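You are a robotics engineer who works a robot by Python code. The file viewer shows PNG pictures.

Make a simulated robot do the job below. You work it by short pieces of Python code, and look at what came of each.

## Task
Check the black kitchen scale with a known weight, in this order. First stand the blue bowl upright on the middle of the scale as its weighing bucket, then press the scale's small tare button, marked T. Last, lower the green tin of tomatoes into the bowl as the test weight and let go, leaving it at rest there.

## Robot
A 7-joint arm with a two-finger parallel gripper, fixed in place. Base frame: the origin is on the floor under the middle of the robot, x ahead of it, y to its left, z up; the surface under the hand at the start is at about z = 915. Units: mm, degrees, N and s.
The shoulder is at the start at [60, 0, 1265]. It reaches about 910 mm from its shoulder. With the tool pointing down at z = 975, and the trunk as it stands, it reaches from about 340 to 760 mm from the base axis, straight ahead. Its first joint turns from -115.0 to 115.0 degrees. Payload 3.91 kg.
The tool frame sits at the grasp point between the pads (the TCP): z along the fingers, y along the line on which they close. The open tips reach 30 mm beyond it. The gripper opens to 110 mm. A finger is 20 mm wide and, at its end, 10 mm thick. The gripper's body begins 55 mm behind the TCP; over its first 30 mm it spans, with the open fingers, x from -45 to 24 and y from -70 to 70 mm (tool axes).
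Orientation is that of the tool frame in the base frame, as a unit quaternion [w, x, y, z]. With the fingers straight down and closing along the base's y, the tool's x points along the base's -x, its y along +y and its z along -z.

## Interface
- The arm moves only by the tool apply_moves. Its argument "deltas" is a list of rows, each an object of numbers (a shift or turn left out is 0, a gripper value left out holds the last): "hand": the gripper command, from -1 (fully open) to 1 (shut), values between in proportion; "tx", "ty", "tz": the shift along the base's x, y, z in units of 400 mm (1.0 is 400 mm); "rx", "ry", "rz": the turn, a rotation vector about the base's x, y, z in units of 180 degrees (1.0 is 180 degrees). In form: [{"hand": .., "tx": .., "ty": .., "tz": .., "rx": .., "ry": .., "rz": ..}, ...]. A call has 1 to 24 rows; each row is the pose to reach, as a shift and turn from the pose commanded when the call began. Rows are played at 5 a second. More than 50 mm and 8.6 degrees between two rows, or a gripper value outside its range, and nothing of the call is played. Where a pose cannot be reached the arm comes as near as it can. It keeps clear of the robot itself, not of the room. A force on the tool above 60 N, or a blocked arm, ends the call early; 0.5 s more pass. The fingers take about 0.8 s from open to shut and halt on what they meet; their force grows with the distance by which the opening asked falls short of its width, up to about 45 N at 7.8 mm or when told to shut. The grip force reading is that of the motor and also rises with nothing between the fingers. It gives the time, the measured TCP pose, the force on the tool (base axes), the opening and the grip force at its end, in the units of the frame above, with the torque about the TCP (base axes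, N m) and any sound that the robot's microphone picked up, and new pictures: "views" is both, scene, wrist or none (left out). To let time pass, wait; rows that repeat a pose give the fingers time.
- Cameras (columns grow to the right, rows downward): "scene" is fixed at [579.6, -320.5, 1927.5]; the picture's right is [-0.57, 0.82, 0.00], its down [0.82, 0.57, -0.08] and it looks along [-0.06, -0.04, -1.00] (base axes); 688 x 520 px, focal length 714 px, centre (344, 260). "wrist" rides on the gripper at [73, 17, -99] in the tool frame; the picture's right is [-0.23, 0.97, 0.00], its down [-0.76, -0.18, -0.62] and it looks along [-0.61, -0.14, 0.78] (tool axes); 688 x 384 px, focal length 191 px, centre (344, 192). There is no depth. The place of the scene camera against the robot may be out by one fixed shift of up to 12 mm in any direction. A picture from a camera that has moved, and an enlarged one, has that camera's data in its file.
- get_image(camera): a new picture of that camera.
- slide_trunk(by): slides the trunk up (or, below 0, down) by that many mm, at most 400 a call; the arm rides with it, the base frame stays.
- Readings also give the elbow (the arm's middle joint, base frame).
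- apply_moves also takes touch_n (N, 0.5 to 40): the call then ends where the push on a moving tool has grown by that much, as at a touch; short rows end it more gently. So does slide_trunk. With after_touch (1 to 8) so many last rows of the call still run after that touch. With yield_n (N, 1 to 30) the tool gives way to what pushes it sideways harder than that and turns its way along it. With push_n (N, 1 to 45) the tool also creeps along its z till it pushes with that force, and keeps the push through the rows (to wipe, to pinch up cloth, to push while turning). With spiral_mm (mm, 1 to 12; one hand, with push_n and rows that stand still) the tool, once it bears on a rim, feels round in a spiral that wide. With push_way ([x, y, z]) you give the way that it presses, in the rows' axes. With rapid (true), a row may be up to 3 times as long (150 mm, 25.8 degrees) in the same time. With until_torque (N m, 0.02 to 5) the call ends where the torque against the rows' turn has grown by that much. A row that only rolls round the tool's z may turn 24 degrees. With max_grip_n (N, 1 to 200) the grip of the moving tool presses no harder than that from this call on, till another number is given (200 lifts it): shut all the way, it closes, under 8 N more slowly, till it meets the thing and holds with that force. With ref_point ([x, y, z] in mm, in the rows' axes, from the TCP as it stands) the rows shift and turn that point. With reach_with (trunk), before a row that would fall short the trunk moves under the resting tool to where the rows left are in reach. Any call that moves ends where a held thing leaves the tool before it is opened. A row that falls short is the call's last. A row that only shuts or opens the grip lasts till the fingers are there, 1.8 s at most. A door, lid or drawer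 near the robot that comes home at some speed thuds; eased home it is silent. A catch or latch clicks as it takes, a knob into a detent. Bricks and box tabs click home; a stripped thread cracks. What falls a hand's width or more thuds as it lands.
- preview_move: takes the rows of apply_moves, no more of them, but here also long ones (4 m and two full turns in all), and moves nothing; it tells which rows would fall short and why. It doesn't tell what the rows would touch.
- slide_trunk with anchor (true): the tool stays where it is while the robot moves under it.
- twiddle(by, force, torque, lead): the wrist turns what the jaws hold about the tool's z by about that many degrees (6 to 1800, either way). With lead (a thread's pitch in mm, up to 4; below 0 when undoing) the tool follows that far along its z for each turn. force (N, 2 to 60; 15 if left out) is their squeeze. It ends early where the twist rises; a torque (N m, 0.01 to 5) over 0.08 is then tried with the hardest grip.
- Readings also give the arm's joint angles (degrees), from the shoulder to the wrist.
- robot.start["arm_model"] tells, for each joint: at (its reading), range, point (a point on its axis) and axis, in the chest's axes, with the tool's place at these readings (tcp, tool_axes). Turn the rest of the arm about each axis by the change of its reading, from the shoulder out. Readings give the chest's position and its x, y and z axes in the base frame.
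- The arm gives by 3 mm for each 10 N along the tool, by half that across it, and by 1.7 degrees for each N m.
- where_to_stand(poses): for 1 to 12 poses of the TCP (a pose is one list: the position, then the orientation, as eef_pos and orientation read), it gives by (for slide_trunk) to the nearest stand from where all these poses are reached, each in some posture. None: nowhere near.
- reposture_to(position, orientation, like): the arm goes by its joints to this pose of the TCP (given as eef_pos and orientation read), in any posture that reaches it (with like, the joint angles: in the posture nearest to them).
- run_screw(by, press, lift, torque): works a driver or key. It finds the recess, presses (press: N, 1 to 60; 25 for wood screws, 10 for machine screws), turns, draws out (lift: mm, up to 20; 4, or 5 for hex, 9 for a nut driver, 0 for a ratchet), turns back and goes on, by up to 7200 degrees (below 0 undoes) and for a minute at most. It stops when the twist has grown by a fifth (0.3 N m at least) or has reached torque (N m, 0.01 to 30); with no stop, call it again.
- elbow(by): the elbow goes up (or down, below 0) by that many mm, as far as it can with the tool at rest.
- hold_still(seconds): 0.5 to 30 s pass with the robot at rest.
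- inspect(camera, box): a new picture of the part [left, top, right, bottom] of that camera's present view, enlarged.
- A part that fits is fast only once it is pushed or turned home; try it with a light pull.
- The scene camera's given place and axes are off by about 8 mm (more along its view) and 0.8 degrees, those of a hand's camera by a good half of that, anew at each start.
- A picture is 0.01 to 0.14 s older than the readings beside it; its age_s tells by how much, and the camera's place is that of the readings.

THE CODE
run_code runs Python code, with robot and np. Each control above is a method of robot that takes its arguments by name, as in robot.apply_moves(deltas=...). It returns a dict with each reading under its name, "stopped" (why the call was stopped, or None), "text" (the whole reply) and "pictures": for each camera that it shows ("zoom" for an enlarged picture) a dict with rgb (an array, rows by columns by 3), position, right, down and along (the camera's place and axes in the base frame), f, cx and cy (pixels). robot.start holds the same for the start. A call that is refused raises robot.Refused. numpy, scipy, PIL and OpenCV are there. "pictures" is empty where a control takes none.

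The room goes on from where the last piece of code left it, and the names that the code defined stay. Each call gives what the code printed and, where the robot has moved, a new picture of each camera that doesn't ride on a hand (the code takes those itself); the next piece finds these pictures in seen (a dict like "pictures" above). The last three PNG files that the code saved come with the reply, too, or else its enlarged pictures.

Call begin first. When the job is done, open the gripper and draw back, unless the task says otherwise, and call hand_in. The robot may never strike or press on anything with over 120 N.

Request:
begin()

```text
The code runs in /workdir/runs/start0.
clock: 0.0
eef_pos: [484.7, -245.3, 1231.3]
orientation: [0.0, -0.001, 1.0, 0.0]
wrist_force: [0.3, -0.3, 0.3]
ft_torque: [0.0, -0.02, 0.05]
finger_gap: 109.9
grasp_force: 0.1
joint angles: [36.6, 28.4, 9.2, 97.8, -5.3, 54.3, -25.4]
elbow: [237.9, -125.3, 1588.8]
trunk travel left (down, up): [-850.0, 140.0]
chest position: [-1.3, 0.3, 1265.6]
chest axes: [[1.0, 0.0, -0.0002], [0.0, 1.0, 0.0], [0.0002, 0.0, 1.0]]
at 0 s; pictures: scene
```

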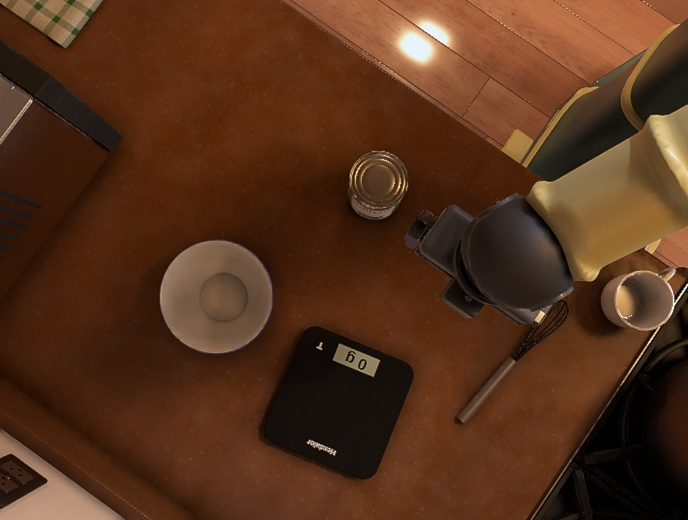

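```python
from PIL import Image
print(robot.start.keys())
print(robot.start['text'])
print(robot.start['arm_model'])
s=robot.get_image(camera='scene')
w=robot.get_image(camera='wrist')
for r in (s,w):
    for k,p in r['pictures'].items():
        print(k,{a:b for a,b in p.items() if a!='rgb'})
Image.fromarray(w['pictures']['wrist']['rgb']).resize((1376,768),Image.LANCZOS).save('w.png')
z=robot.inspect(camera='scene',box=[140,220,440,500])
Image.fromarray(z['pictures']['zoom']['rgb']).save('z1.png')
print({a:b for a,b in z['pictures']['zoom'].items() if a!='rgb'}, z['pictures']['zoom']['rgb'].shape)
z=robot.inspect(camera='scene',box=[320,130,440,240])
Image.fromarray(z['pictures']['zoom']['rgb']).save('z2.png')
```

```text
dict_keys(['stopped', 'text', 'clock', 'eef_pos', 'orientation', 'wrist_force', 'ft_torque', 'finger_gap', 'grasp_force', 'joint angles', 'elbow', 'trunk travel left (down, up)', 'chest position', 'chest axes', 'pictures', 'arm_model'])
clock: 0.0
eef_pos: [484.7, -245.3, 1231.3]
orientation: [0.0, -0.001, 1.0, 0.0]
wrist_force: [0.3, -0.3, 0.3]
ft_torque: [0.0, -0.02, 0.05]
finger_gap: 109.9
grasp_force: 0.1
joint angles: [36.6, 28.4, 9.2, 97.8, -5.3, 54.3, -25.4]
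elbow: [237.9, -125.3, 1588.8]
trunk travel left (down, up): [-850.0, 140.0]
chest position: [-1.3, 0.3, 1265.6]
chest axes: [[1.0, 0.0, -0.0002], [0.0, 1.0, 0.0], [0.0002, 0.0, 1.0]]
{'at': [36.62, 28.37, 9.18, 97.8, -5.33, 54.26, -25.43], 'range': [[-112.0, 112.0], [-18.0, 155.0], [-147.0, 147.0], [2.0, 147.0], [-164.0, 164.0], [-115.0, 115.0], [-172.0, 172.0]], 'point': [[59.8, 0.0, -99.8], [59.8, 0.0, 0.2], [104.2, -33.0, 102.8], [237.6, -124.7, 324.5], [328.9, -171.9, 296.6], [484.3, -245.7, 172.9], [484.3, -245.6, 102.9]], 'axis': [[0.0002, 0.0, -1.0], [0.5966, 0.8026, 0.0001], [0.3812, -0.2834, 0.88], [0.4762, 0.8761, 0.0759], [0.7334, -0.348, -0.584], [0.4291, 0.9033, 0.0005], [0.0004, 0.0004, -1.0]], 'slides': [False, False, False, False, False, False, False], 'tcp': [484.3, -245.6, -32.1], 'tool_axes': [[-1.0, -0.0003, -0.0004], [-0.0003, 1.0, 0.0004], [0.0004, 0.0004, -1.0]]}
scene {'position': array([ 579.6, -320.5, 1927.5]), 'right': array([-0.5672,  0.8236,  0.    ]), 'down': array([ 0.8212,  0.5655, -0.0762]), 'along': array([-0.0628, -0.0432, -0.9971]), 'f': 714.3, 'cx': 344.0, 'cy': 260.0, 'age_s': 0.122}
wrist {'position': array([ 411.3, -227.9, 1331.3]), 'right': array([2.272e-01, 9.738e-01, 1.000e-04]), 'down': array([ 0.762 , -0.1779,  0.6226]), 'along': array([ 0.6063, -0.1413, -0.7826]), 'f': 190.9, 'cx': 344.0, 'cy': 192.0, 'age_s': 0.122}
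{'position': array([ 579.6, -320.5, 1927.5]), 'right': array([-0.5672,  0.8236,  0.    ]), 'down': array([ 0.8212,  0.5655, -0.0762]), 'along': array([-0.0628, -0.0432, -0.9971]), 'f': 1326.6, 'cx': 444.3, 'cy': 74.3, 'age_s': 0.122} (520, 688, 3)
at 0 s; pictures: w.png, z1.png, z2.png
```

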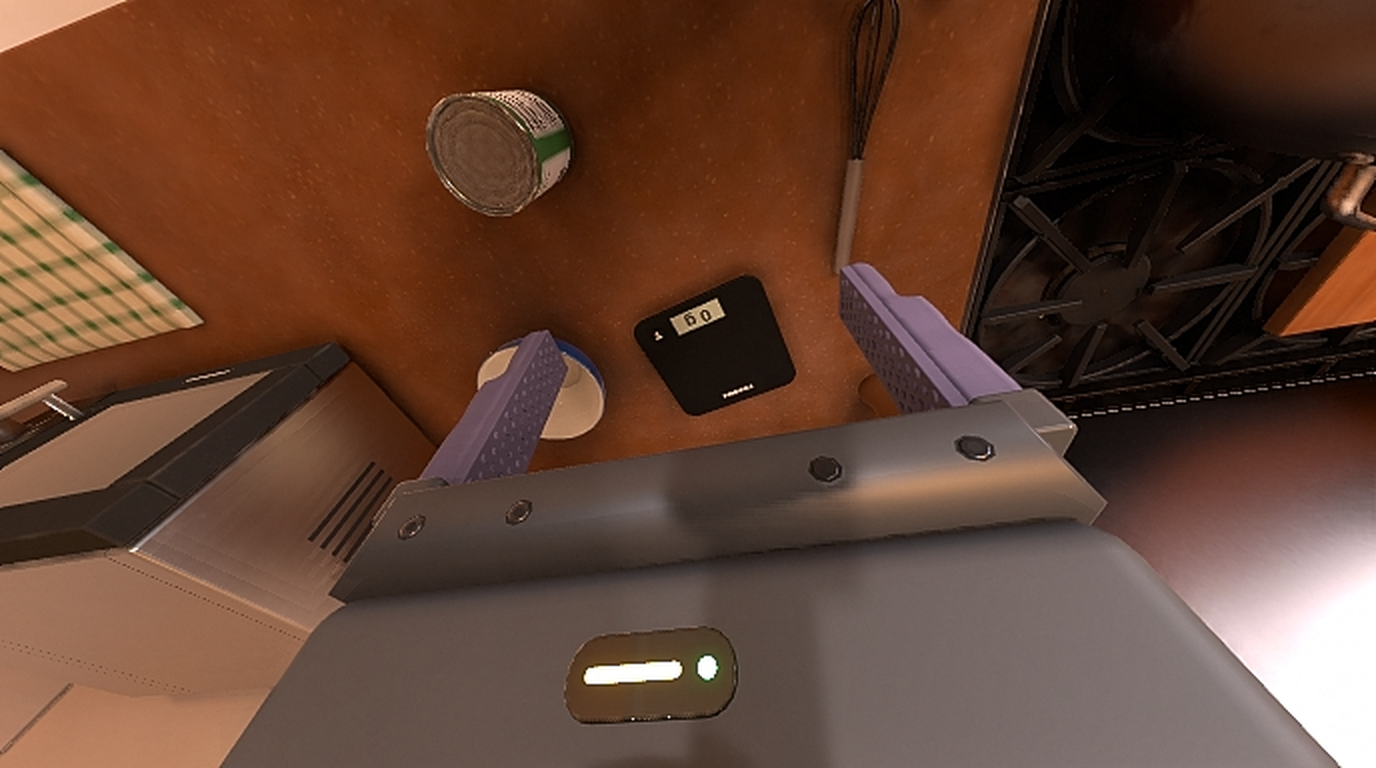

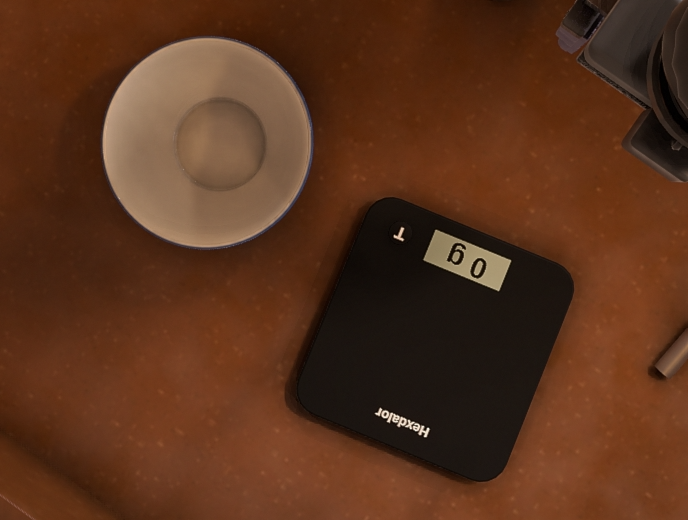

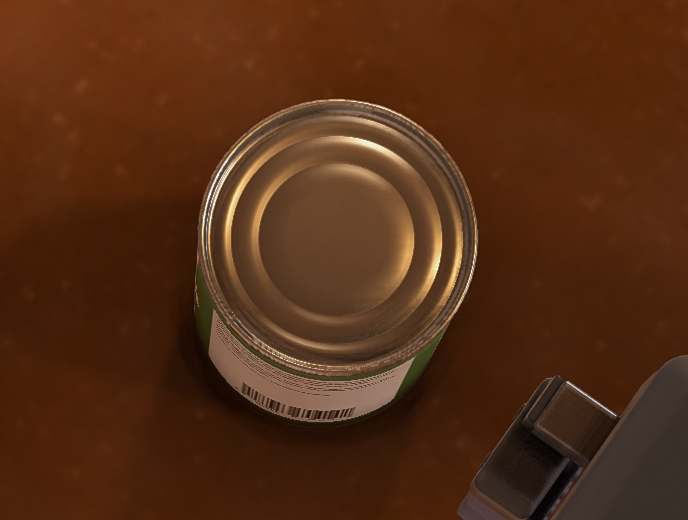

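```python
from scipy.spatial.transform import Rotation as Rot
import cv2
def q2R(q): return Rot.from_quat([q[1],q[2],q[3],q[0]])
def R2q(R):
    q=R.as_quat(); return [q[3],q[0],q[1],q[2]]
def ray(p,u,v):
    d=np.array(p['along'])+np.array(p['right'])*(u-p['cx'])/p['f']+np.array(p['down'])*(v-p['cy'])/p['f']
    return np.array(p['position']),d
def onz(p,u,v,z):
    o,d=ray(p,u,v); return o+d*(z-o[2])/d[2]
def proj(p,X):
    X=np.atleast_2d(X)-np.array(p['position'])
    a=X@np.array(p['along'])
    return np.stack([p['cx']+p['f']*(X@np.array(p['right']))/a,p['cy']+p['f']*(X@np.array(p['down']))/a],1)
def tri(obs):
    A=np.zeros((3,3));b=np.zeros(3)
    for p,u,v in obs:
        o,d=ray(p,u,v);d=d/np.linalg.norm(d);M=np.eye(3)-np.outer(d,d);A+=M;b+=M@o
    X=np.linalg.solve(A,b)
    return X,[np.round(proj(p,X)[0]-[u,v],1) for p,u,v in obs]
Rdown=Rot.from_matrix(np.array([[-1,0,0],[0,1,0],[0,0,-1.]]).T)
def Ryaw(yaw,tilt=0):
    # tilt>0: fingers point forward (along yaw heading)
    return Rot.from_euler('z',yaw,degrees=True)*Rot.from_euler('y',-tilt,degrees=True)*Rdown
st={'pos':np.array(robot.start['eef_pos'],float),'R':q2R(robot.start['orientation']),'hand':-1,'last':robot.start}
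def brief(r):
    print({k:r.get(k) for k in ['stopped','clock','eef_pos','orientation','wrist_force','ft_torque','finger_gap','grasp_force','joint angles']})
def rows_to(pos,R,hand=None,step=35,astep=6,hold=0,p0=None,R0=None):
    p0=st['pos'] if p0 is None else p0; R0=st['R'] if R0 is None else R0
    dp=np.array(pos,float)-p0; rv=(R*R0.inv()).as_rotvec(degrees=True)
    n=int(max(1,np.ceil(np.linalg.norm(dp)/step),np.ceil(np.linalg.norm(rv)/astep)))
    rows=[]
    for i in list(range(1,n+1))+[n]*hold:
        a=i/n
        row=dict(tx=dp[0]*a/400,ty=dp[1]*a/400,tz=dp[2]*a/400,rx=rv[0]*a/180,ry=rv[1]*a/180,rz=rv[2]*a/180)
        if hand is not None: row['hand']=hand
        rows.append({k:float(v) for k,v in row.items()})
    return rows
def sync(r):
    st['pos']=np.array(r['eef_pos'],float); st['R']=q2R(r['orientation']); st['last']=r
def go(pos=None,R=None,hand=None,step=35,astep=6,hold=0,quiet=False,**kw):
    pos=st['pos'].copy() if pos is None else np.array(pos,float); R=st['R'] if R is None else R
    while True:
        rows=rows_to(pos,R,hand,step,astep,hold)
        more=len(rows)>24
        if more: rows=rows[:min(24,len(rows)-hold-1)] if len(rows)-hold>1 else rows[:24]
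        r=robot.apply_moves(deltas=rows,**kw); sync(r)
        if r['stopped'] or not more: break
    if not quiet: brief(r)
    if r['stopped'] or np.linalg.norm(st['pos']-pos)>3: print('TEXT:',r['text'])
    return r
def pic(cam,name=None,sc=2):
    p=robot.get_image(camera=cam)['pictures'][cam]
    if name: Image.fromarray(p['rgb']).resize((p['rgb'].shape[1]*sc,p['rgb'].shape[0]*sc),Image.LANCZOS).save(name)
    return p
def zoom(cam,box,name=None,sc=1,gamma=1):
    p=robot.inspect(camera=cam,box=[int(b) for b in box])['pictures']['zoom']
    if name:
        im=(255*(p['rgb']/255.)**gamma).astype(np.uint8)
        Image.fromarray(im).resize((p['rgb'].shape[1]*sc,p['rgb'].shape[0]*sc),Image.LANCZOS).save(name)
    return p
S0=s['pictures']['scene']; W0=w['pictures']['wrist']
print('T',tri([(S0,320,346),(W0,329,168)]))
print('logo',tri([(S0,321.5,447),(W0,369,195.5)]))
print('tin',tri([(S0,379,179),(W0,242,76.5)]))
print(robot.preview_move(deltas=rows_to([520,-400,1150],Ryaw(-30)))['text'])
```

```text
T (array([ 635.12727759, -320.22982353,  937.82795269]), [array([1.3, 2. ]), array([-1.3, -0.2])])
logo (array([ 746.46749343, -239.99883247,  932.75037706]), [array([1.8, 1.7]), array([-1.2, -0. ])])
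tin (array([ 414.15416056, -380.30638273, 1016.97825222]), [array([-0.4,  3.2]), array([-2.8, -2.5])])
every row is in reach
at 0 s; pictures: scene
```

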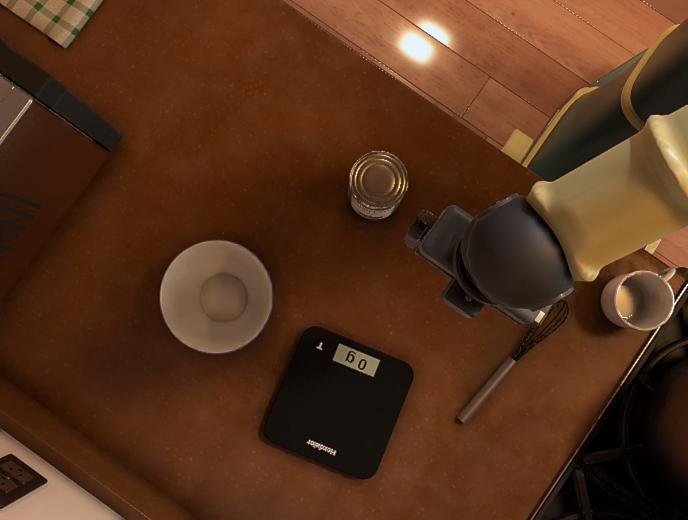

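```python
go([570,-400,1130],Ryaw(-25))
W1=pic('wrist','w.png')
Z1=zoom('wrist',[200,60,480,250],'z1.png',2)
```

```text
{'stopped': None, 'clock': 1.7, 'eef_pos': [571.7, -400.6, 1129.5], 'orientation': [-0.001, 0.217, 0.976, 0.004], 'wrist_force': [0.4, -0.8, -0.4], 'ft_torque': [0.03, -0.01, -0.01], 'finger_gap': 109.9, 'grasp_force': 0.1, 'joint angles': [38.8, 58.7, 1.7, 56.9, -1.2, 64.7, -12.4]}
at 2 s; pictures: scene, w.png, z1.png
```

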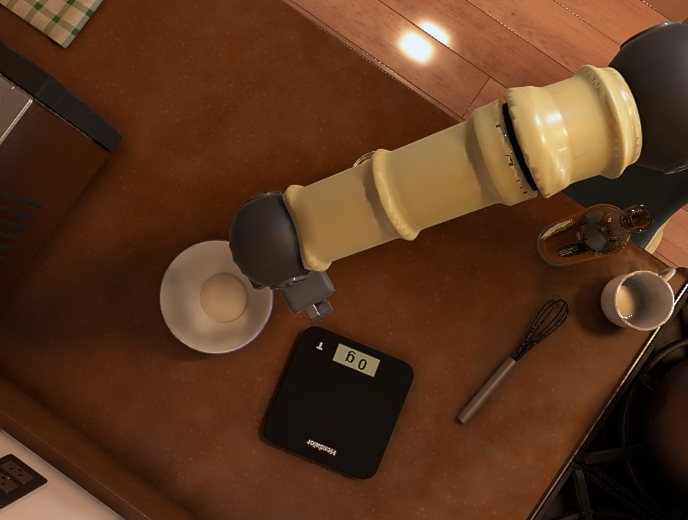

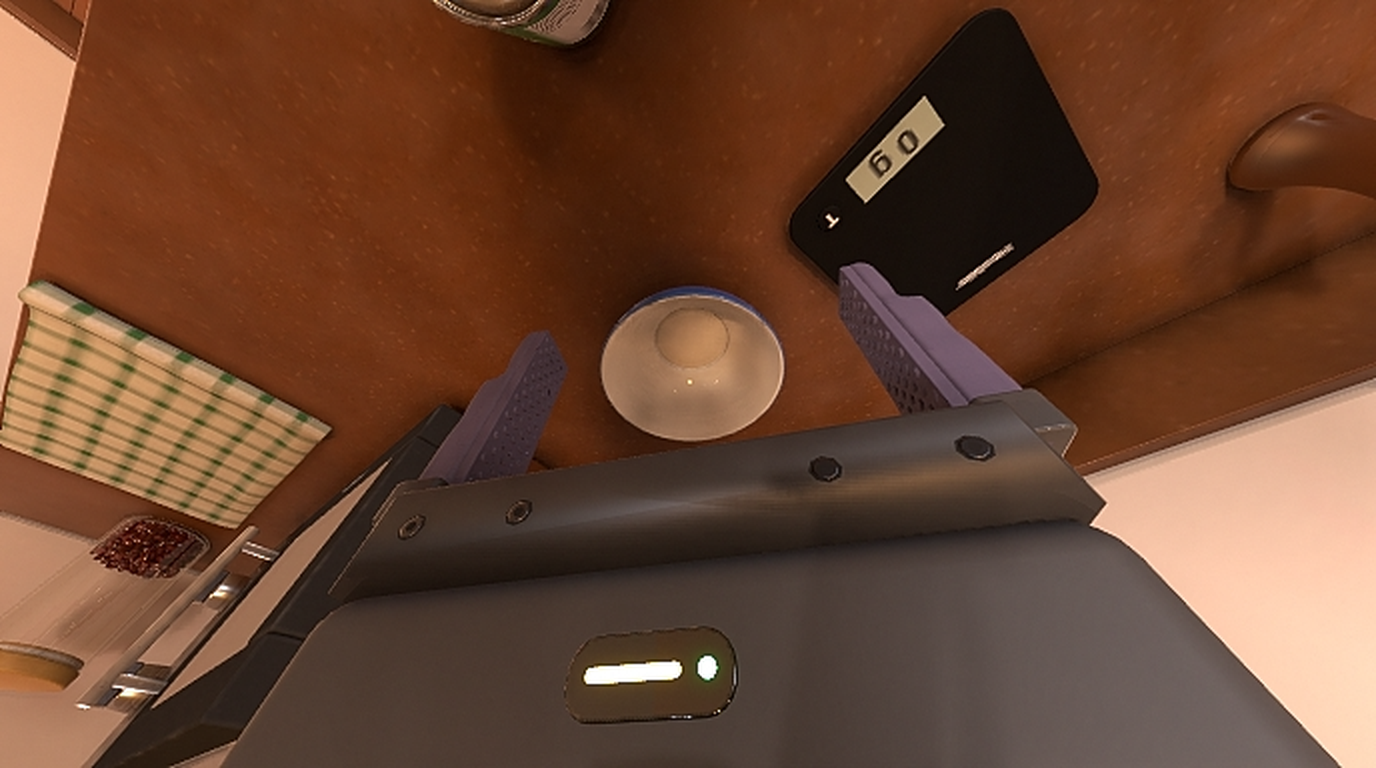

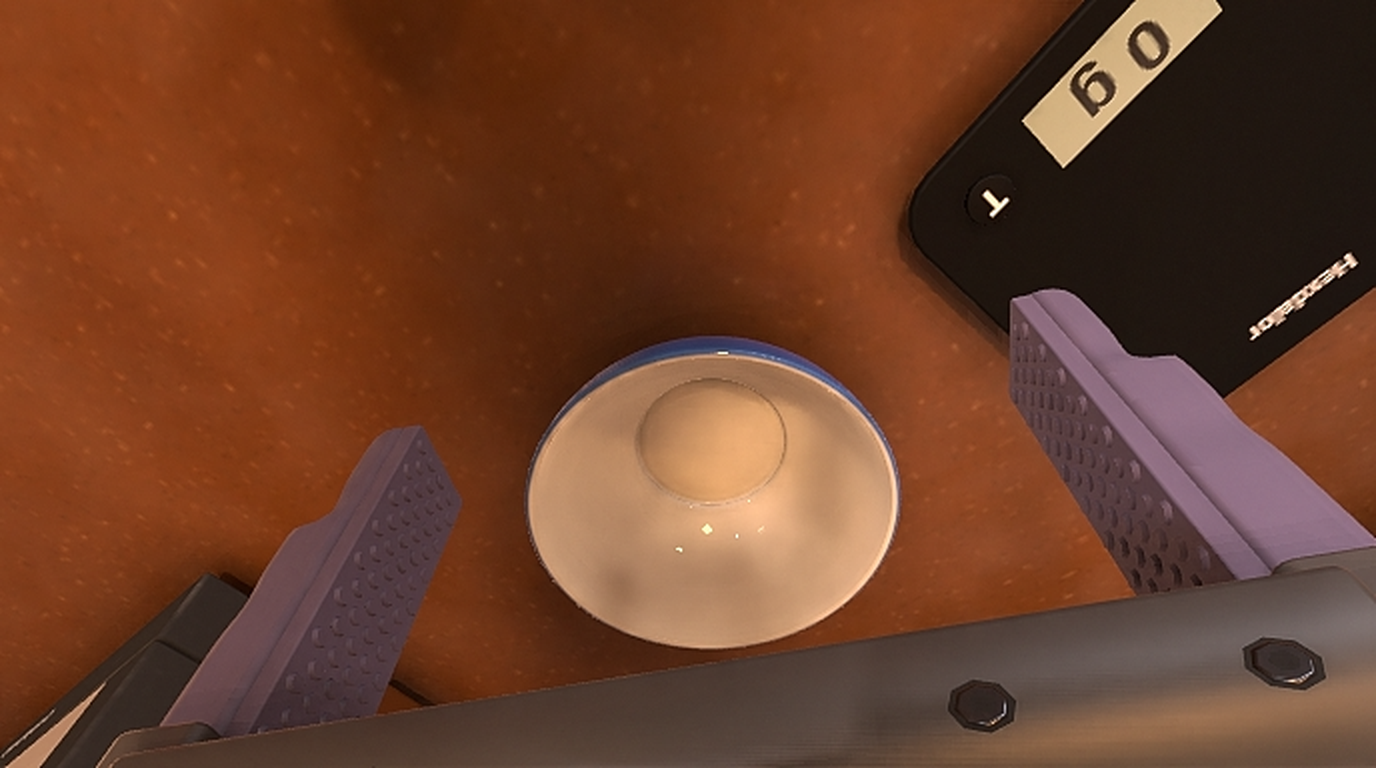

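```python
print('T',tri([(S0,320,346),(W0,329,168),(Z1,994/2,203/2)]))
print('T',tri([(W0,329,168),(Z1,994/2,203/2)]))
print('mill',onz(W1,1260/2,160/2,915))
print('bottle',onz(S0,560,245,915))
go([560,-470,1075],Ryaw(0))
W2=pic('wrist','w.png')
Z2=zoom('wrist',[240,70,520,260],'z1.png',2)
```

```text
T (array([ 635.31166761, -319.39886045,  942.52546753]), [array([1.6, 2.6]), array([-1.1,  0.8]), array([-3.3, -2.7])])
T (array([ 640.8714466 , -317.89663042,  933.24763141]), [array([0.4, 0.6]), array([-1.8, -1.3])])
mill [803.9869928  -53.71662238 915.        ]
bottle [ 323.74135456 -123.21106522  915.        ]
{'stopped': None, 'clock': 3.2, 'eef_pos': [559.0, -467.8, 1076.8], 'orientation': [0.001, 0.001, 1.0, -0.004], 'wrist_force': [-0.8, 0.0, 0.0], 'ft_torque': [0.01, 0.02, -0.02], 'finger_gap': 109.9, 'grasp_force': 0.0, 'joint angles': [45.1, 70.5, 6.3, 40.8, -6.6, 68.6, -40.4]}
TEXT: clock: 3.2
eef_pos: [559.0, -467.8, 1076.8]
orientation: [0.001, 0.001, 1.0, -0.004]
wrist_force: [-0.8, 0.0, 0.0]
ft_torque: [0.01, 0.02, -0.02]
finger_gap: 109.9
grasp_force: 0.0
joint angles: [45.1, 70.5, 6.3, 40.8, -6.6, 68.6, -40.4]
elbow: [332.4, -268.0, 1359.9]
joints allow a turn about the tool's z of: [230.0, -140.0]
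trunk travel left (down, up): [-850.0, 140.0]
chest position: [-1.4, 0.3, 1265.6]
chest axes: [[1.0, 0.0, -0.0001], [0.0, 1.0, 0.0], [0.0001, 0.0, 1.0]]
at 3 s; pictures: scene, w.png, z1.png
```

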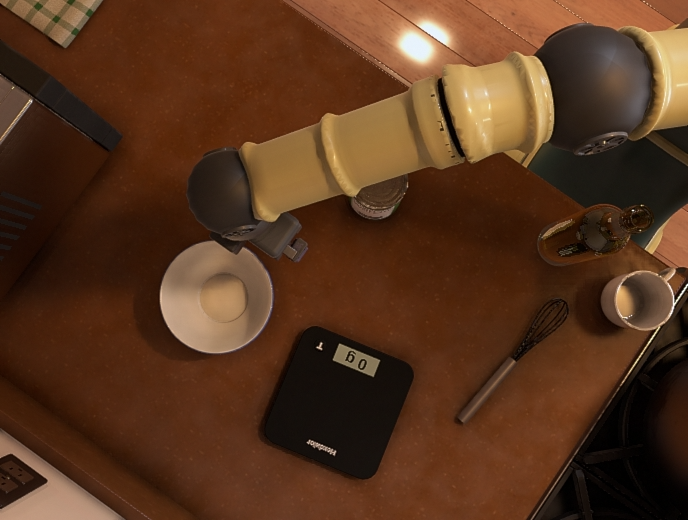

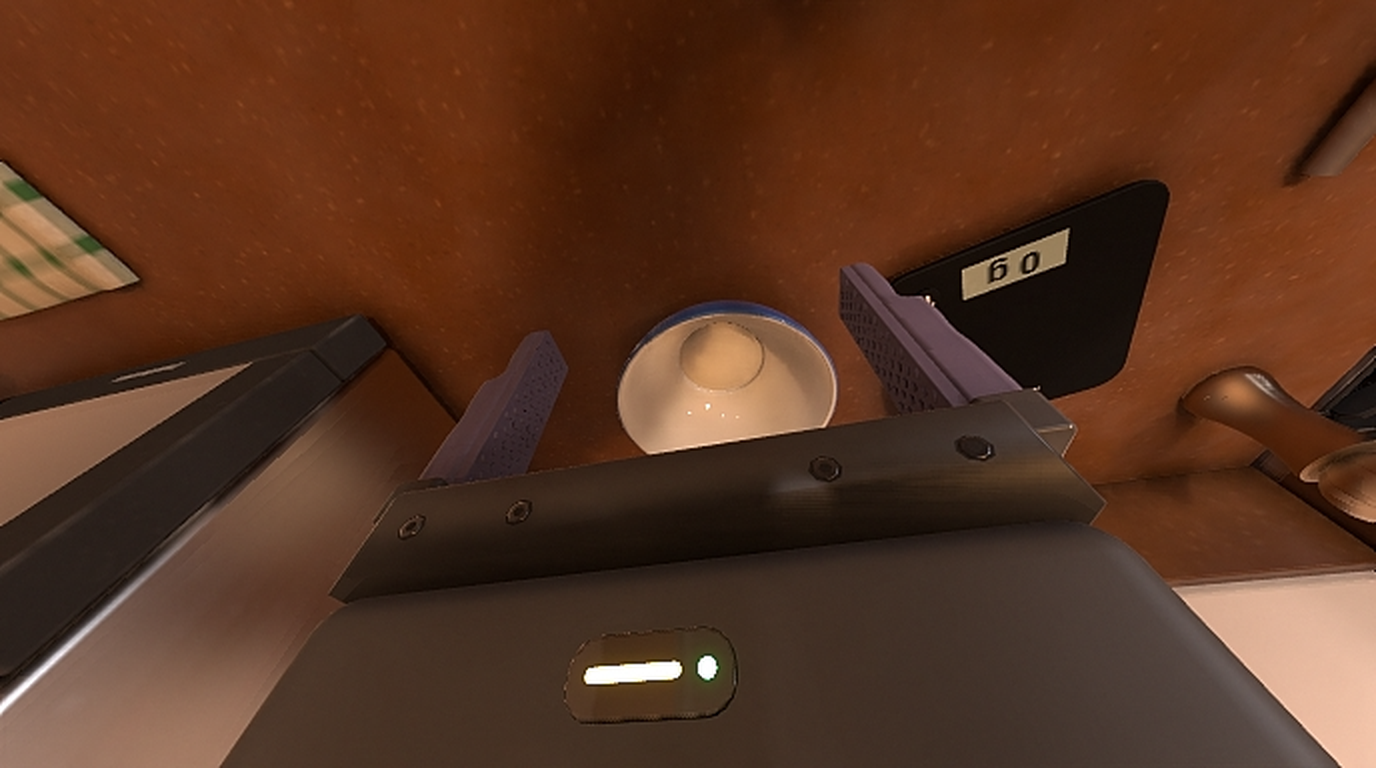

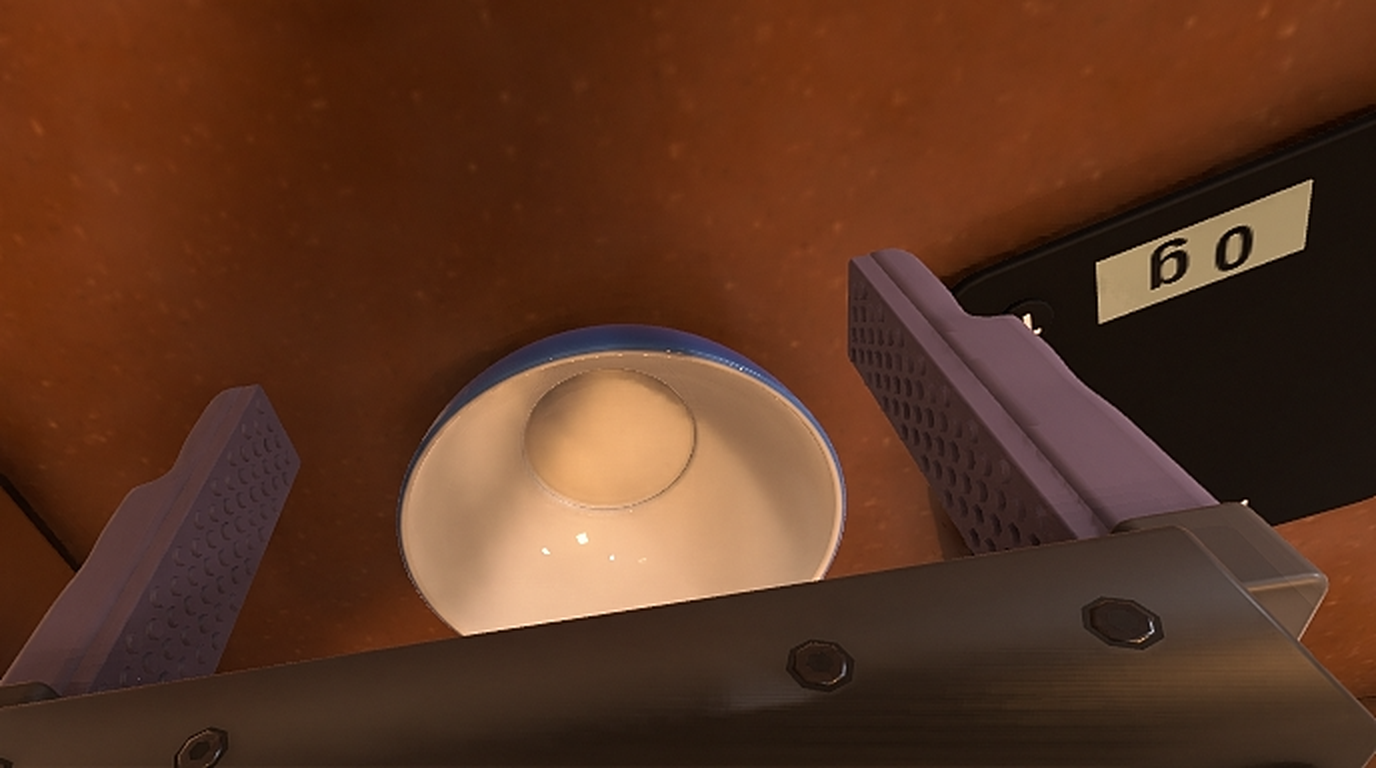

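```python
from scipy.optimize import least_squares
cmd={'pos':np.array([558.3,-469.4,1075.5]),'R':Ryaw(0)}
def go(pos=None,R=None,hand=None,step=35,astep=6,hold=0,quiet=False,**kw):
    pos=cmd['pos'].copy() if pos is None else np.array(pos,float); R=cmd['R'] if R is None else R
    while True:
        rows=rows_to(pos,R,hand,step,astep,hold,cmd['pos'],cmd['R'])
        more=len(rows)>24
        if more: rows=rows[:min(24,max(1,len(rows)-hold-1))]
        r=robot.apply_moves(deltas=rows,**kw); sync(r)
        if r['stopped']:
            cmd['pos']=st['pos'].copy(); cmd['R']=st['R']; break
        l=rows[-1]
        cmd['pos']=cmd['pos']+400*np.array([l['tx'],l['ty'],l['tz']]); cmd['R']=Rot.from_rotvec(np.pi*np.array([l['rx'],l['ry'],l['rz']]))*cmd['R']
        if not more: break
    if not quiet: brief(r)
    if r['stopped'] or np.linalg.norm(st['pos']-pos)>4: print('TEXT:',r['text'])
    return r
def fitcircle(obs,x0):
    def res(x):
        out=[]
        for p,pts in obs:
            for u,v in pts:
                P=onz(p,u,v,x[2]); out.append(np.hypot(P[0]-x[0],P[1]-x[1])-x[3])
        return out
    r=least_squares(res,x0); return r.x,np.round(r.fun,1)
rimZ1=np.array([(527,500),(900,495),(714,649),(720,351),(600,617),(830,612),(590,392),(840,390)])/2
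rimZ2=np.array([(398,525),(846,510),(620,349),(460,633),(822,578),(480,392),(765,384)])/2
ZS=zoom('scene',[150,230,290,365],'z1.png',2)
print(fitcircle([(Z1,rimZ1),(Z2,rimZ2)],[656,-472,990,75]))
flZ1=np.array([(638,441),(786,440),(712,378),(712,505)])/2
flZ2=np.array([(525,440),(696,435),(612,368),(608,510)])/2
print(fitcircle([(Z1,flZ1),(Z2,flZ2)],[656,-472,925,35]))
views=[(W0,robot.start),(W1,None),(W2,None)]
go([560,-400,1130],Ryaw(10),quiet=True)
go([640,-290,1090],Ryaw(25))
W3=pic('wrist','w.png'); Z3=zoom('wrist',[200,20,520,230],'z2.png',2,0.6)
```

```text
(array([ 667.01454924, -466.76677793,  978.19994529,   75.05985924]), array([ 0.2,  0.4,  0.3, -0.1, -0.9, -1.1, -0.8, -0.1,  1.2,  0.9, -0.1,
        0.1,  0.4,  0.4, -0.6]))
(array([ 667.3900314 , -466.62103409,  918.7418381 ,   34.75549954]), array([-0.1, -0.1, -0.3,  0.3, -0.3, -0. ,  0.5, -0. ]))
{'stopped': None, 'clock': 5.9, 'eef_pos': [641.8, -289.6, 1091.9], 'orientation': [0.002, -0.216, 0.976, -0.003], 'wrist_force': [0.4, 0.3, 0.2], 'ft_torque': [0.0, -0.01, -0.01], 'finger_gap': 109.9, 'grasp_force': 0.0, 'joint angles': [31.2, 61.7, 10.6, 58.4, -10.9, 60.4, -45.7]}
at 6 s; pictures: scene, z1.png, w.png, z2.png
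```

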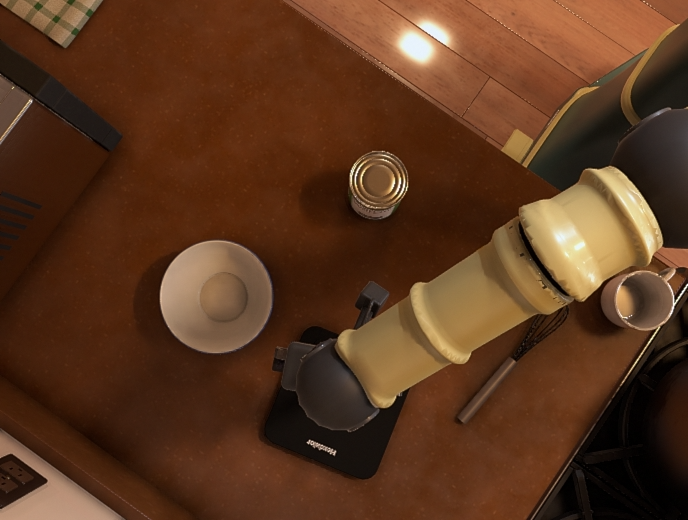

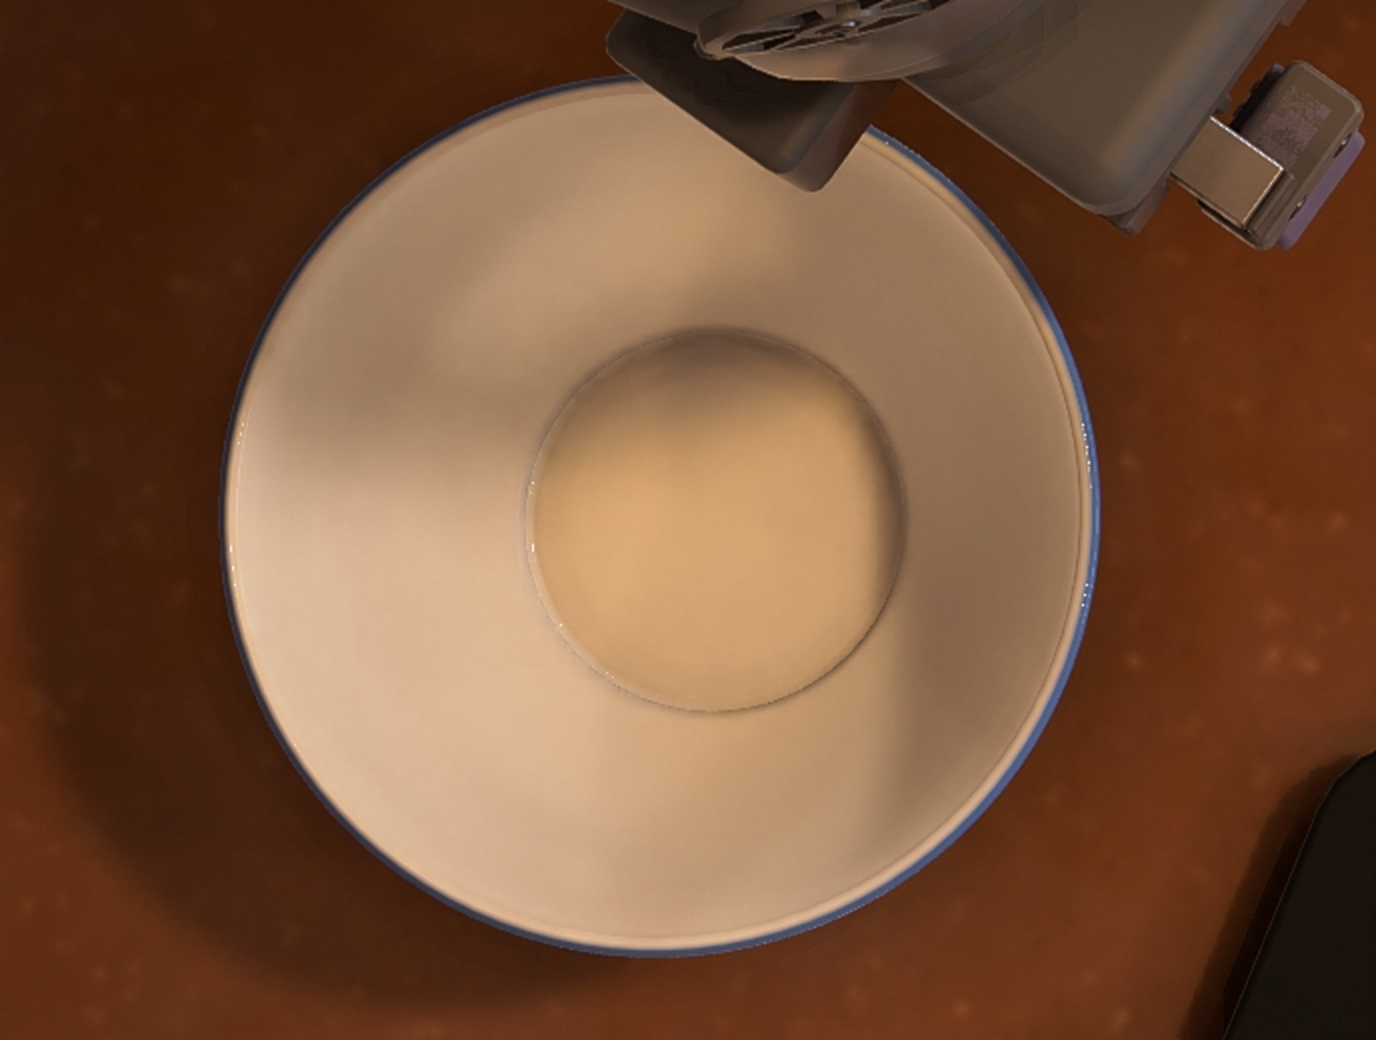

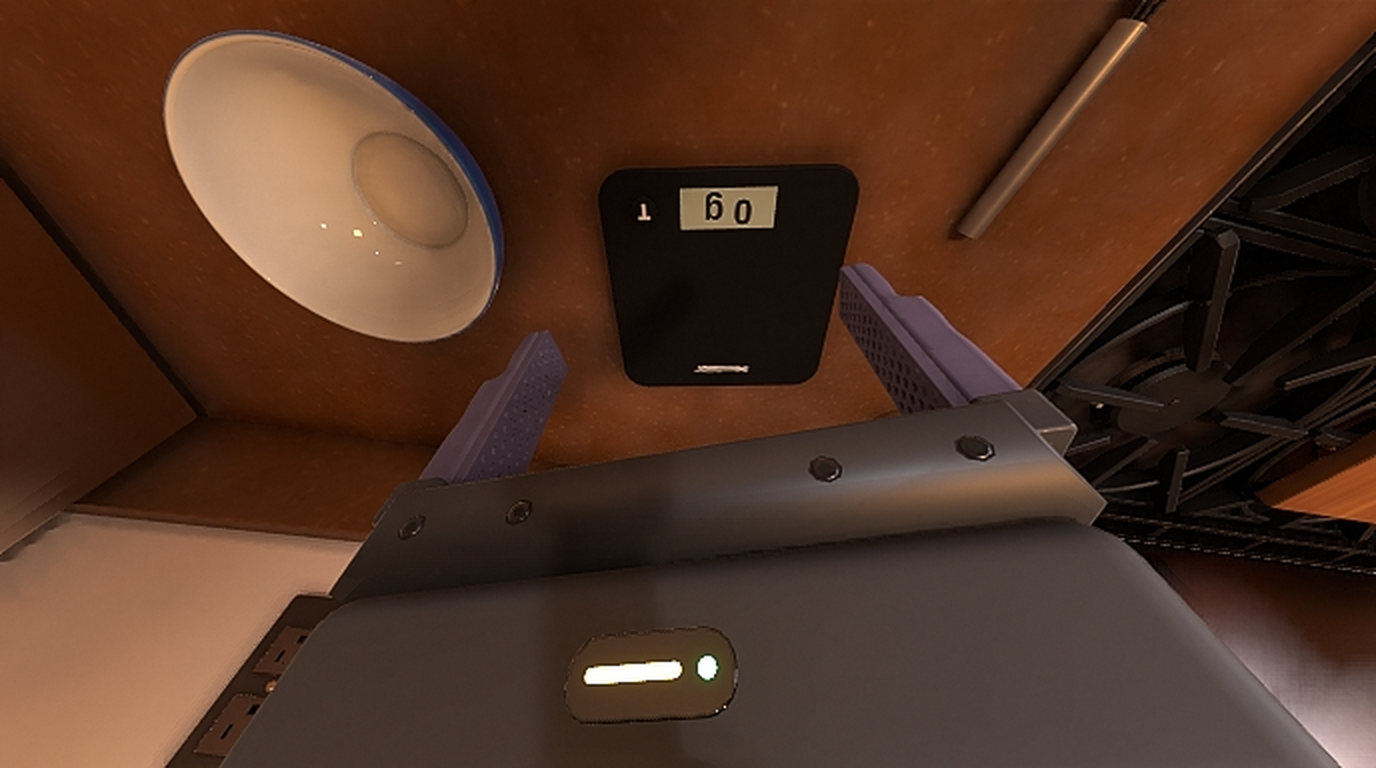

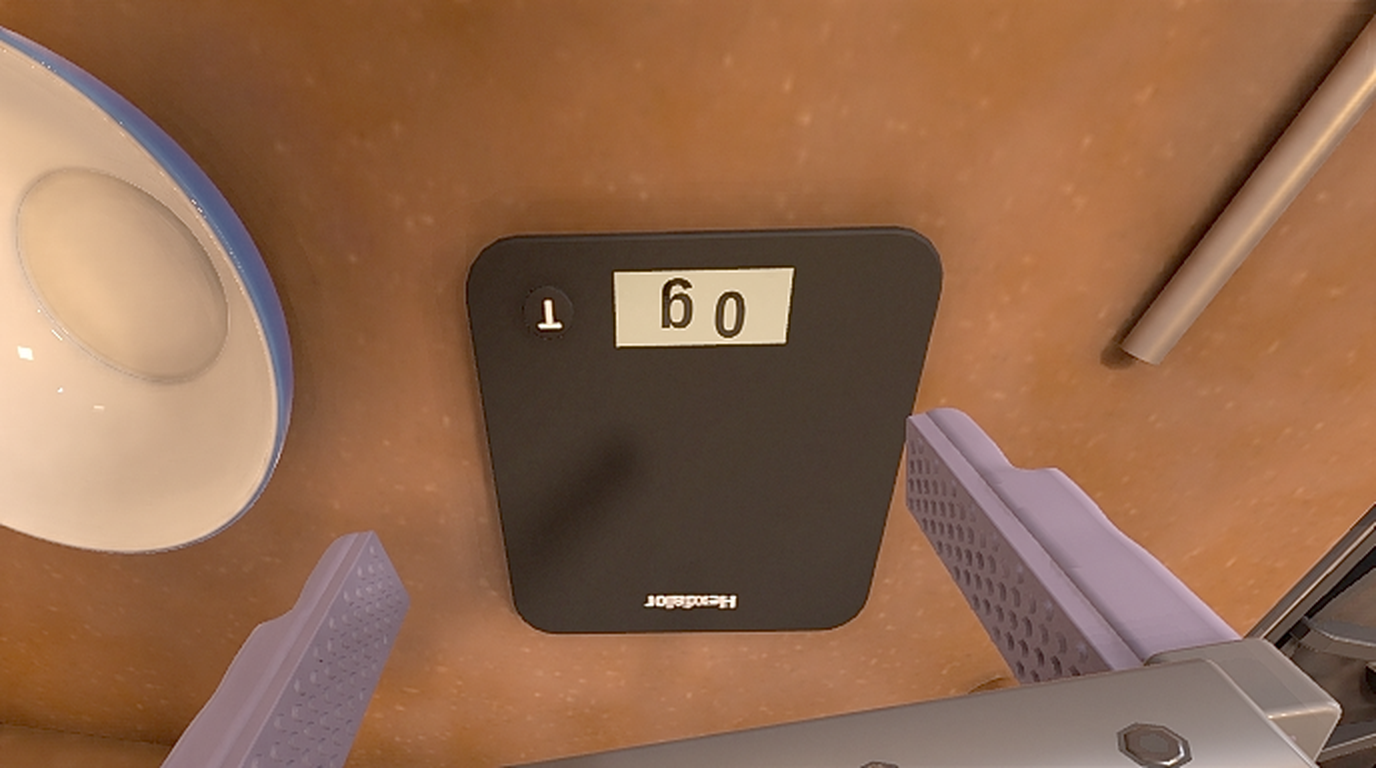

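```python
dispZ3=np.array([(613,271),(795,267),(787,344),(617,347)])/2
D=np.array([onz(Z3,u,v,932) for u,v in dispZ3]); print(D)
cal=[]
def calview(name=None):
    p=pic('wrist'); uv=proj(p,D); c=uv.mean(0); h=max(np.ptp(uv[:,0])/688*384,np.ptp(uv[:,1]),30)*1.3
    z=zoom('wrist',[max(0,c[0]-h*688/384),max(0,c[1]-h),min(688,c[0]+h*688/384),min(384,c[1]+h)],name)
    cal.append((p,z,st['pos'].copy(),st['R']))
calview()
for P,R in [([650,-270,1060],Ryaw(60)),([630,-310,1040],Ryaw(30,20)),([620,-270,1070],Ryaw(-15)),([640,-300,1090],Ryaw(-70)),([620,-290,1120],Ryaw(-110))]:
    pv=robot.preview_move(deltas=rows_to(P,R,p0=cmd['pos'],R0=cmd['R']))['text']
    print(pv)
    if 'every row' not in pv: continue
    go(P,R,hold=1); calview()
ims=[c[1]['rgb'] for c in cal]
while len(ims)<6: ims.append(ims[0]*0)
Image.fromarray(np.vstack([np.hstack(ims[i:i+2]) for i in (0,2,4)])).save('m.png')
```

```text
[[ 620.11388762 -300.48684496  932.        ]
 [ 606.36275682 -241.37120036  932.        ]
 [ 630.45052634 -235.44144134  932.        ]
 [ 644.01171837 -294.36870965  932.        ]]
every row is in reach
{'stopped': None, 'clock': 7.5, 'eef_pos': [649.5, -270.7, 1060.5], 'orientation': [0.001, -0.501, 0.865, -0.001], 'wrist_force': [-0.2, 1.3, 0.0], 'ft_torque': [0.01, 0.0, 0.02], 'finger_gap': 109.9, 'grasp_force': 0.0, 'joint angles': [32.2, 64.9, 17.5, 58.7, -18.6, 58.6, -74.9]}
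every row is in reach
{'stopped': None, 'clock': 9.4, 'eef_pos': [630.3, -311.1, 1040.8], 'orientation': [0.17, -0.254, 0.951, 0.041], 'wrist_force': [0.5, -0.2, 0.2], 'ft_torque': [0.0, -0.01, 0.04], 'finger_gap': 109.9, 'grasp_force': 0.2, 'joint angles': [46.1, 63.6, 23.2, 71.2, -4.0, 38.5, -63.9]}
every row is in reach
{'stopped': None, 'clock': 11.9, 'eef_pos': [620.9, -271.0, 1070.9], 'orientation': [0.001, 0.13, 0.992, -0.005], 'wrist_force': [-0.3, 0.8, 1.0], 'ft_torque': [0.03, 0.0, -0.01], 'finger_gap': 109.9, 'grasp_force': 0.0, 'joint angles': [24.6, 58.5, -2.0, 68.9, 1.5, 52.2, -11.6]}
every row is in reach
{'stopped': None, 'clock': 14.4, 'eef_pos': [639.3, -299.8, 1091.8], 'orientation': [0.001, 0.574, 0.819, -0.006], 'wrist_force': [-1.3, -0.3, -0.9], 'ft_torque': [0.02, -0.02, -0.03], 'finger_gap': 109.9, 'grasp_force': 0.0, 'joint angles': [21.1, 62.9, -14.5, 56.4, 13.8, 62.2, 35.7]}
every row is in reach
{'stopped': None, 'clock': 16.2, 'eef_pos': [619.4, -291.5, 1121.0], 'orientation': [-0.001, 0.82, 0.573, -0.006], 'wrist_force': [-0.1, -0.4, 0.1], 'ft_torque': [0.0, 0.02, 0.01], 'finger_gap': 109.9, 'grasp_force': 0.0, 'joint angles': [16.4, 57.9, -23.2, 64.2, 21.6, 62.1, 70.3]}
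at 16 s; pictures: scene, m.png
```

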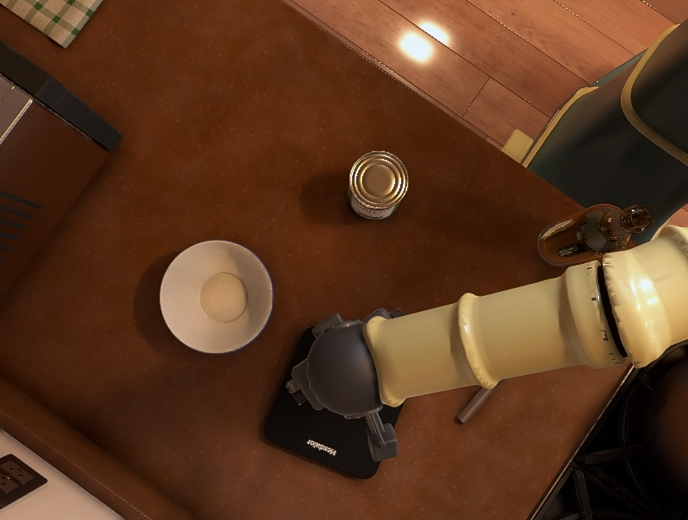

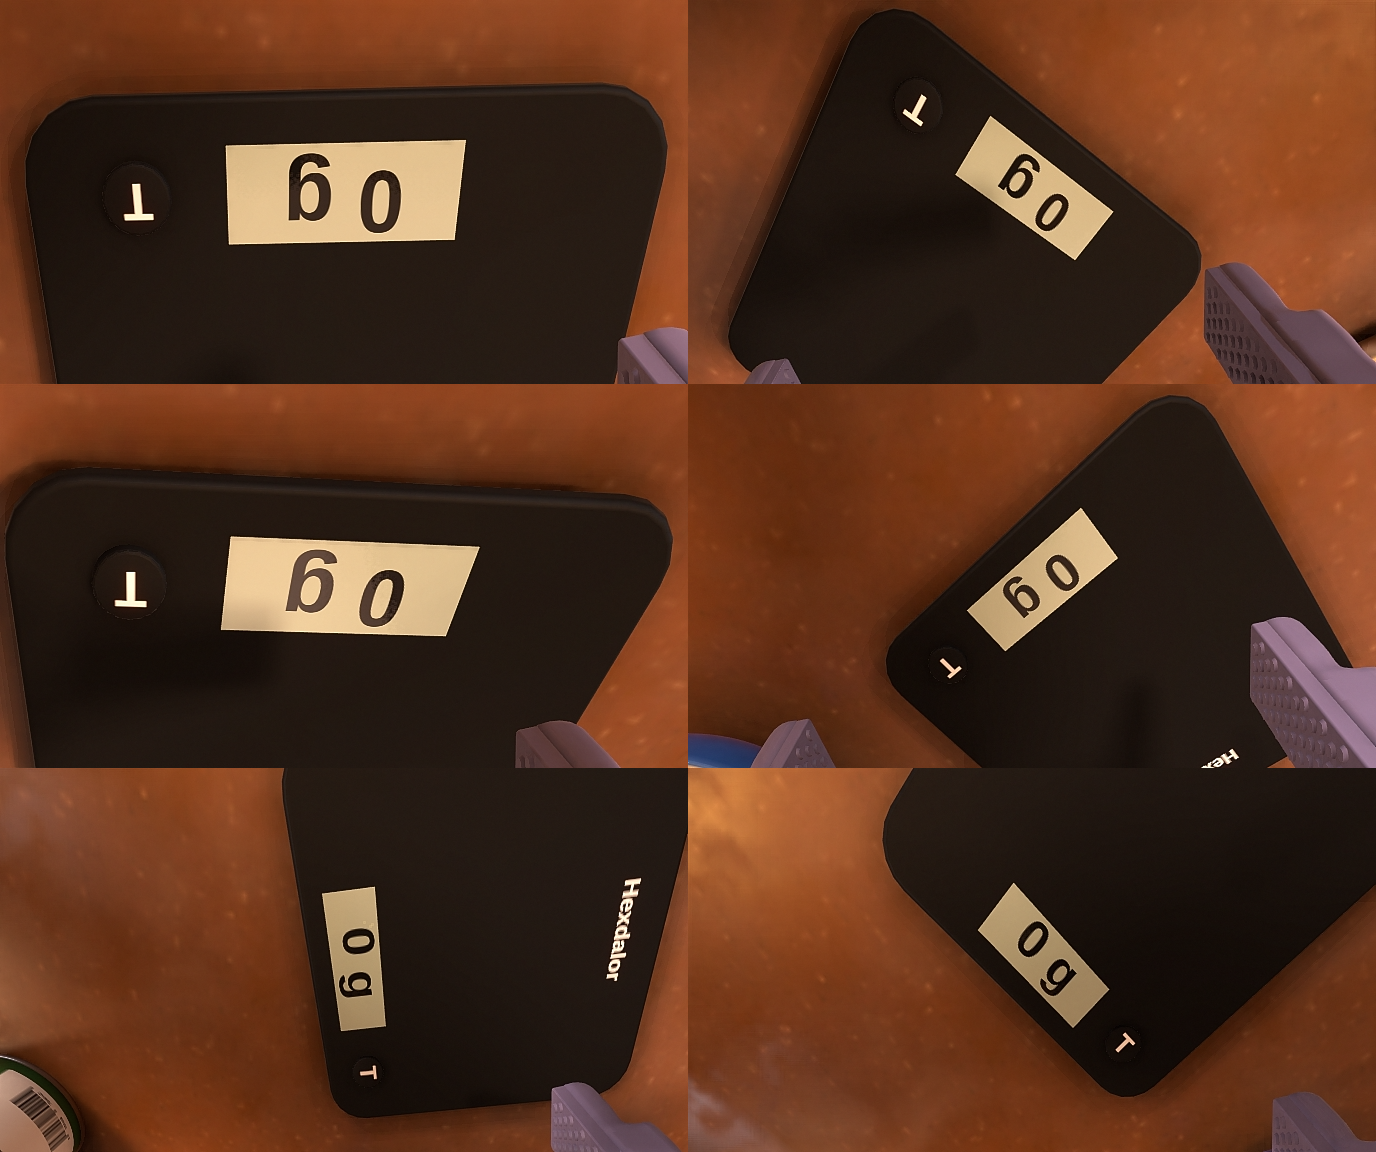

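```python
offs=[(0,0),(688,0),(0,384),(688,384),(0,768),(688,768)]
pts=[[(226,145.5),(466,140),(455,239.5),(229,244.5),(138.5,202)],
[(990,116),(1113,211.5),(1075.5,260),(955.5,175),(917.5,108.5)],
[(231,536.5),(480,547),(446,636),(221,629.5),(130.5,589.5)],
[(967,611),(1081,508),(1118,557.5),(1005,651),(948.5,666)],
[(341,1031.5),(322,893.5),(375,887),(386,1026),(368,1072.5)],
[(1073.5,1027.5),(978,930),(1013.5,883),(1109,989.5),(1124,1043.5)]]
obs=[(c[1],np.array(p)-o) for c,p,o in zip(cal,pts,offs)]
obs.append((Z1,np.array([(1022,121),(np.nan,np.nan),(np.nan,np.nan),(1063,167),(993,202)])/2))
obs.append((Z2,np.array([(1096,262),(1313,180),(1305,248),(1099,323),(np.nan,np.nan)])/2))
def corr(p,x):
    B=np.stack([p['right'],p['down'],p['along']],1)
    B2=B@Rot.from_rotvec(x[3:6],degrees=True).as_matrix()
    q=dict(p); q['position']=np.array(p['position'])+B@x[:3]; q['right'],q['down'],q['along']=B2.T
    return q
def res(x):
    P=x[6:].reshape(-1,3); out=[]
    for p,uv in obs:
        q=corr(p,x); e=(proj(q,P)-uv)*(np.linalg.norm(P-q['position'],axis=1)/q['f'])[:,None]
        out+=list(np.nan_to_num(e).ravel())
    return np.r_[np.array(out)/0.5,x[:3]/3,x[3:6]/0.5]
x0=np.r_[np.zeros(6),D.ravel(),640,-318,934]
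r=least_squares(res,x0); xw=r.x[:6]; PD=r.x[6:].reshape(-1,3)
print(np.round(xw,2)); print(np.round(PD,1)); print(np.round(r.fun*0.5,1))
cw=lambda p:corr(p,xw)
rimW3=np.array([(164,105),(245,30),(415,342),(220,232),(300,301),(372,77),(450,153),(501,255),(480,315)])/2
print(fitcircle([(cw(Z1),rimZ1),(cw(Z2),rimZ2),(cw(W3),rimW3)],[656,-472,990,75]))
flZ3=np.array([(17,230),(85,167),(229,325),(165,384)])/2
print(fitcircle([(cw(Z1),flZ1),(cw(Z2),flZ2),(cw(Z3),flZ3)],[656,-472,925,35]))
zt=PD[:4,2].mean()
edges={'front':[(520,240),(890,231)],'right':[(939,295),(872,590)],'back':[(560,632),(820,630)],'left':[(468,300),(512,595)]}
E={k:np.array([onz(cw(Z3),u/2,v/2,zt) for u,v in e]) for k,e in edges.items()}
for k in E: print(k,np.round(E[k],1))
ay=PD[1]-PD[0]+PD[2]-PD[3]; ay[2]=0; ay/=np.linalg.norm(ay); ax=np.array([ay[1],-ay[0],0])
print('yaw',np.degrees(np.arctan2(ax[1],ax[0])))
a=[E['front']@ax,E['back']@ax,E['left']@ay,E['right']@ay]; print(a, PD[:4].mean(0)@ay)
SC=ax*(a[0].mean()+a[1].mean())/2+ay*(a[2].mean()+a[3].mean())/2+[0,0,zt]; print('centre',SC,'T dist',np.linalg.norm((PD[4]-SC)[:2]))
```

```text
[-1.95  4.86 -3.36  0.01  0.07 -0.24]
[[ 623.2 -300.8  937. ]
 [ 609.5 -242.7  937.1]
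 [ 632.6 -237.2  937.1]
 [ 646.4 -295.3  937. ]
 [ 640.4 -320.2  939.5]]
[ 0.7  0.8  0.5  1.1  0.4  0.8  0.7  0.6  0.7  0.8 -0.4  0.3 -0.3  0.2
 -0.5  0.1 -0.4  0.2 -0.3  0.4  0.8 -0.2  0.8 -0.2  0.9 -0.2  0.9 -0.2
  1.  -0.2 -1.5 -0.8 -1.6 -0.8 -1.5 -0.6 -1.3 -0.5 -1.3 -0.2 -0.1  0.3
 -0.1  0.8 -0.5  0.5 -0.4  0.7  0.1  0.7  0.6 -0.5  0.7 -0.8  0.7 -0.9
  0.9 -0.8  0.7 -0.3 -0.9 -0.2  0.   0.   0.   0.  -0.7 -0.  -0.8 -0.7
  0.3  0.3  0.1 -0.3  0.1 -0.   0.4  0.   0.   0.  -0.3  0.8 -0.6  0.
  0.1 -0.2]
(array([ 664.85412742, -467.9769447 ,  986.97809719,   73.76399352]), array([-0.1,  1.3,  0.9,  0.1, -0.7, -0.2, -0.9,  0.4,  1.4,  0.6, -0.5,
        0.7,  0.2,  0.2, -1.1,  1.2,  1. , -0.4, -0.6, -2.3, -0.5, -1.7,
        1.8, -0.8]))
(array([ 664.60246849, -467.72379547,  929.81345273,   34.15851415]), array([-0.9,  0.7, -0.1,  0.1,  0. , -0.6,  0.2, -0. , -0. ,  0.9, -0.5,
        0.2]))
front [[ 619.7 -333.8  937. ]
 [ 591.8 -216.7  937. ]]
right [[ 606.1 -192.   937. ]
 [ 726.1 -162.1  937. ]]
back [[ 780.8 -296.3  937. ]
 [ 753.1 -176.2  937. ]]
left [[ 641.8 -349.2  937. ]
 [ 764.  -321.   937. ]]
yaw 13.304714800775386
[array([526.2661891 , 526.02438726]), array([691.66878908, 692.29470232]), array([-487.55176684, -488.21728445]), array([-326.3219413, -324.8292015])] -406.2881179330083
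centre [ 686.31692707 -255.64971281  937.03489639] T dist 79.26767572422115
at 16 s; pictures: none, as the robot has not moved
```

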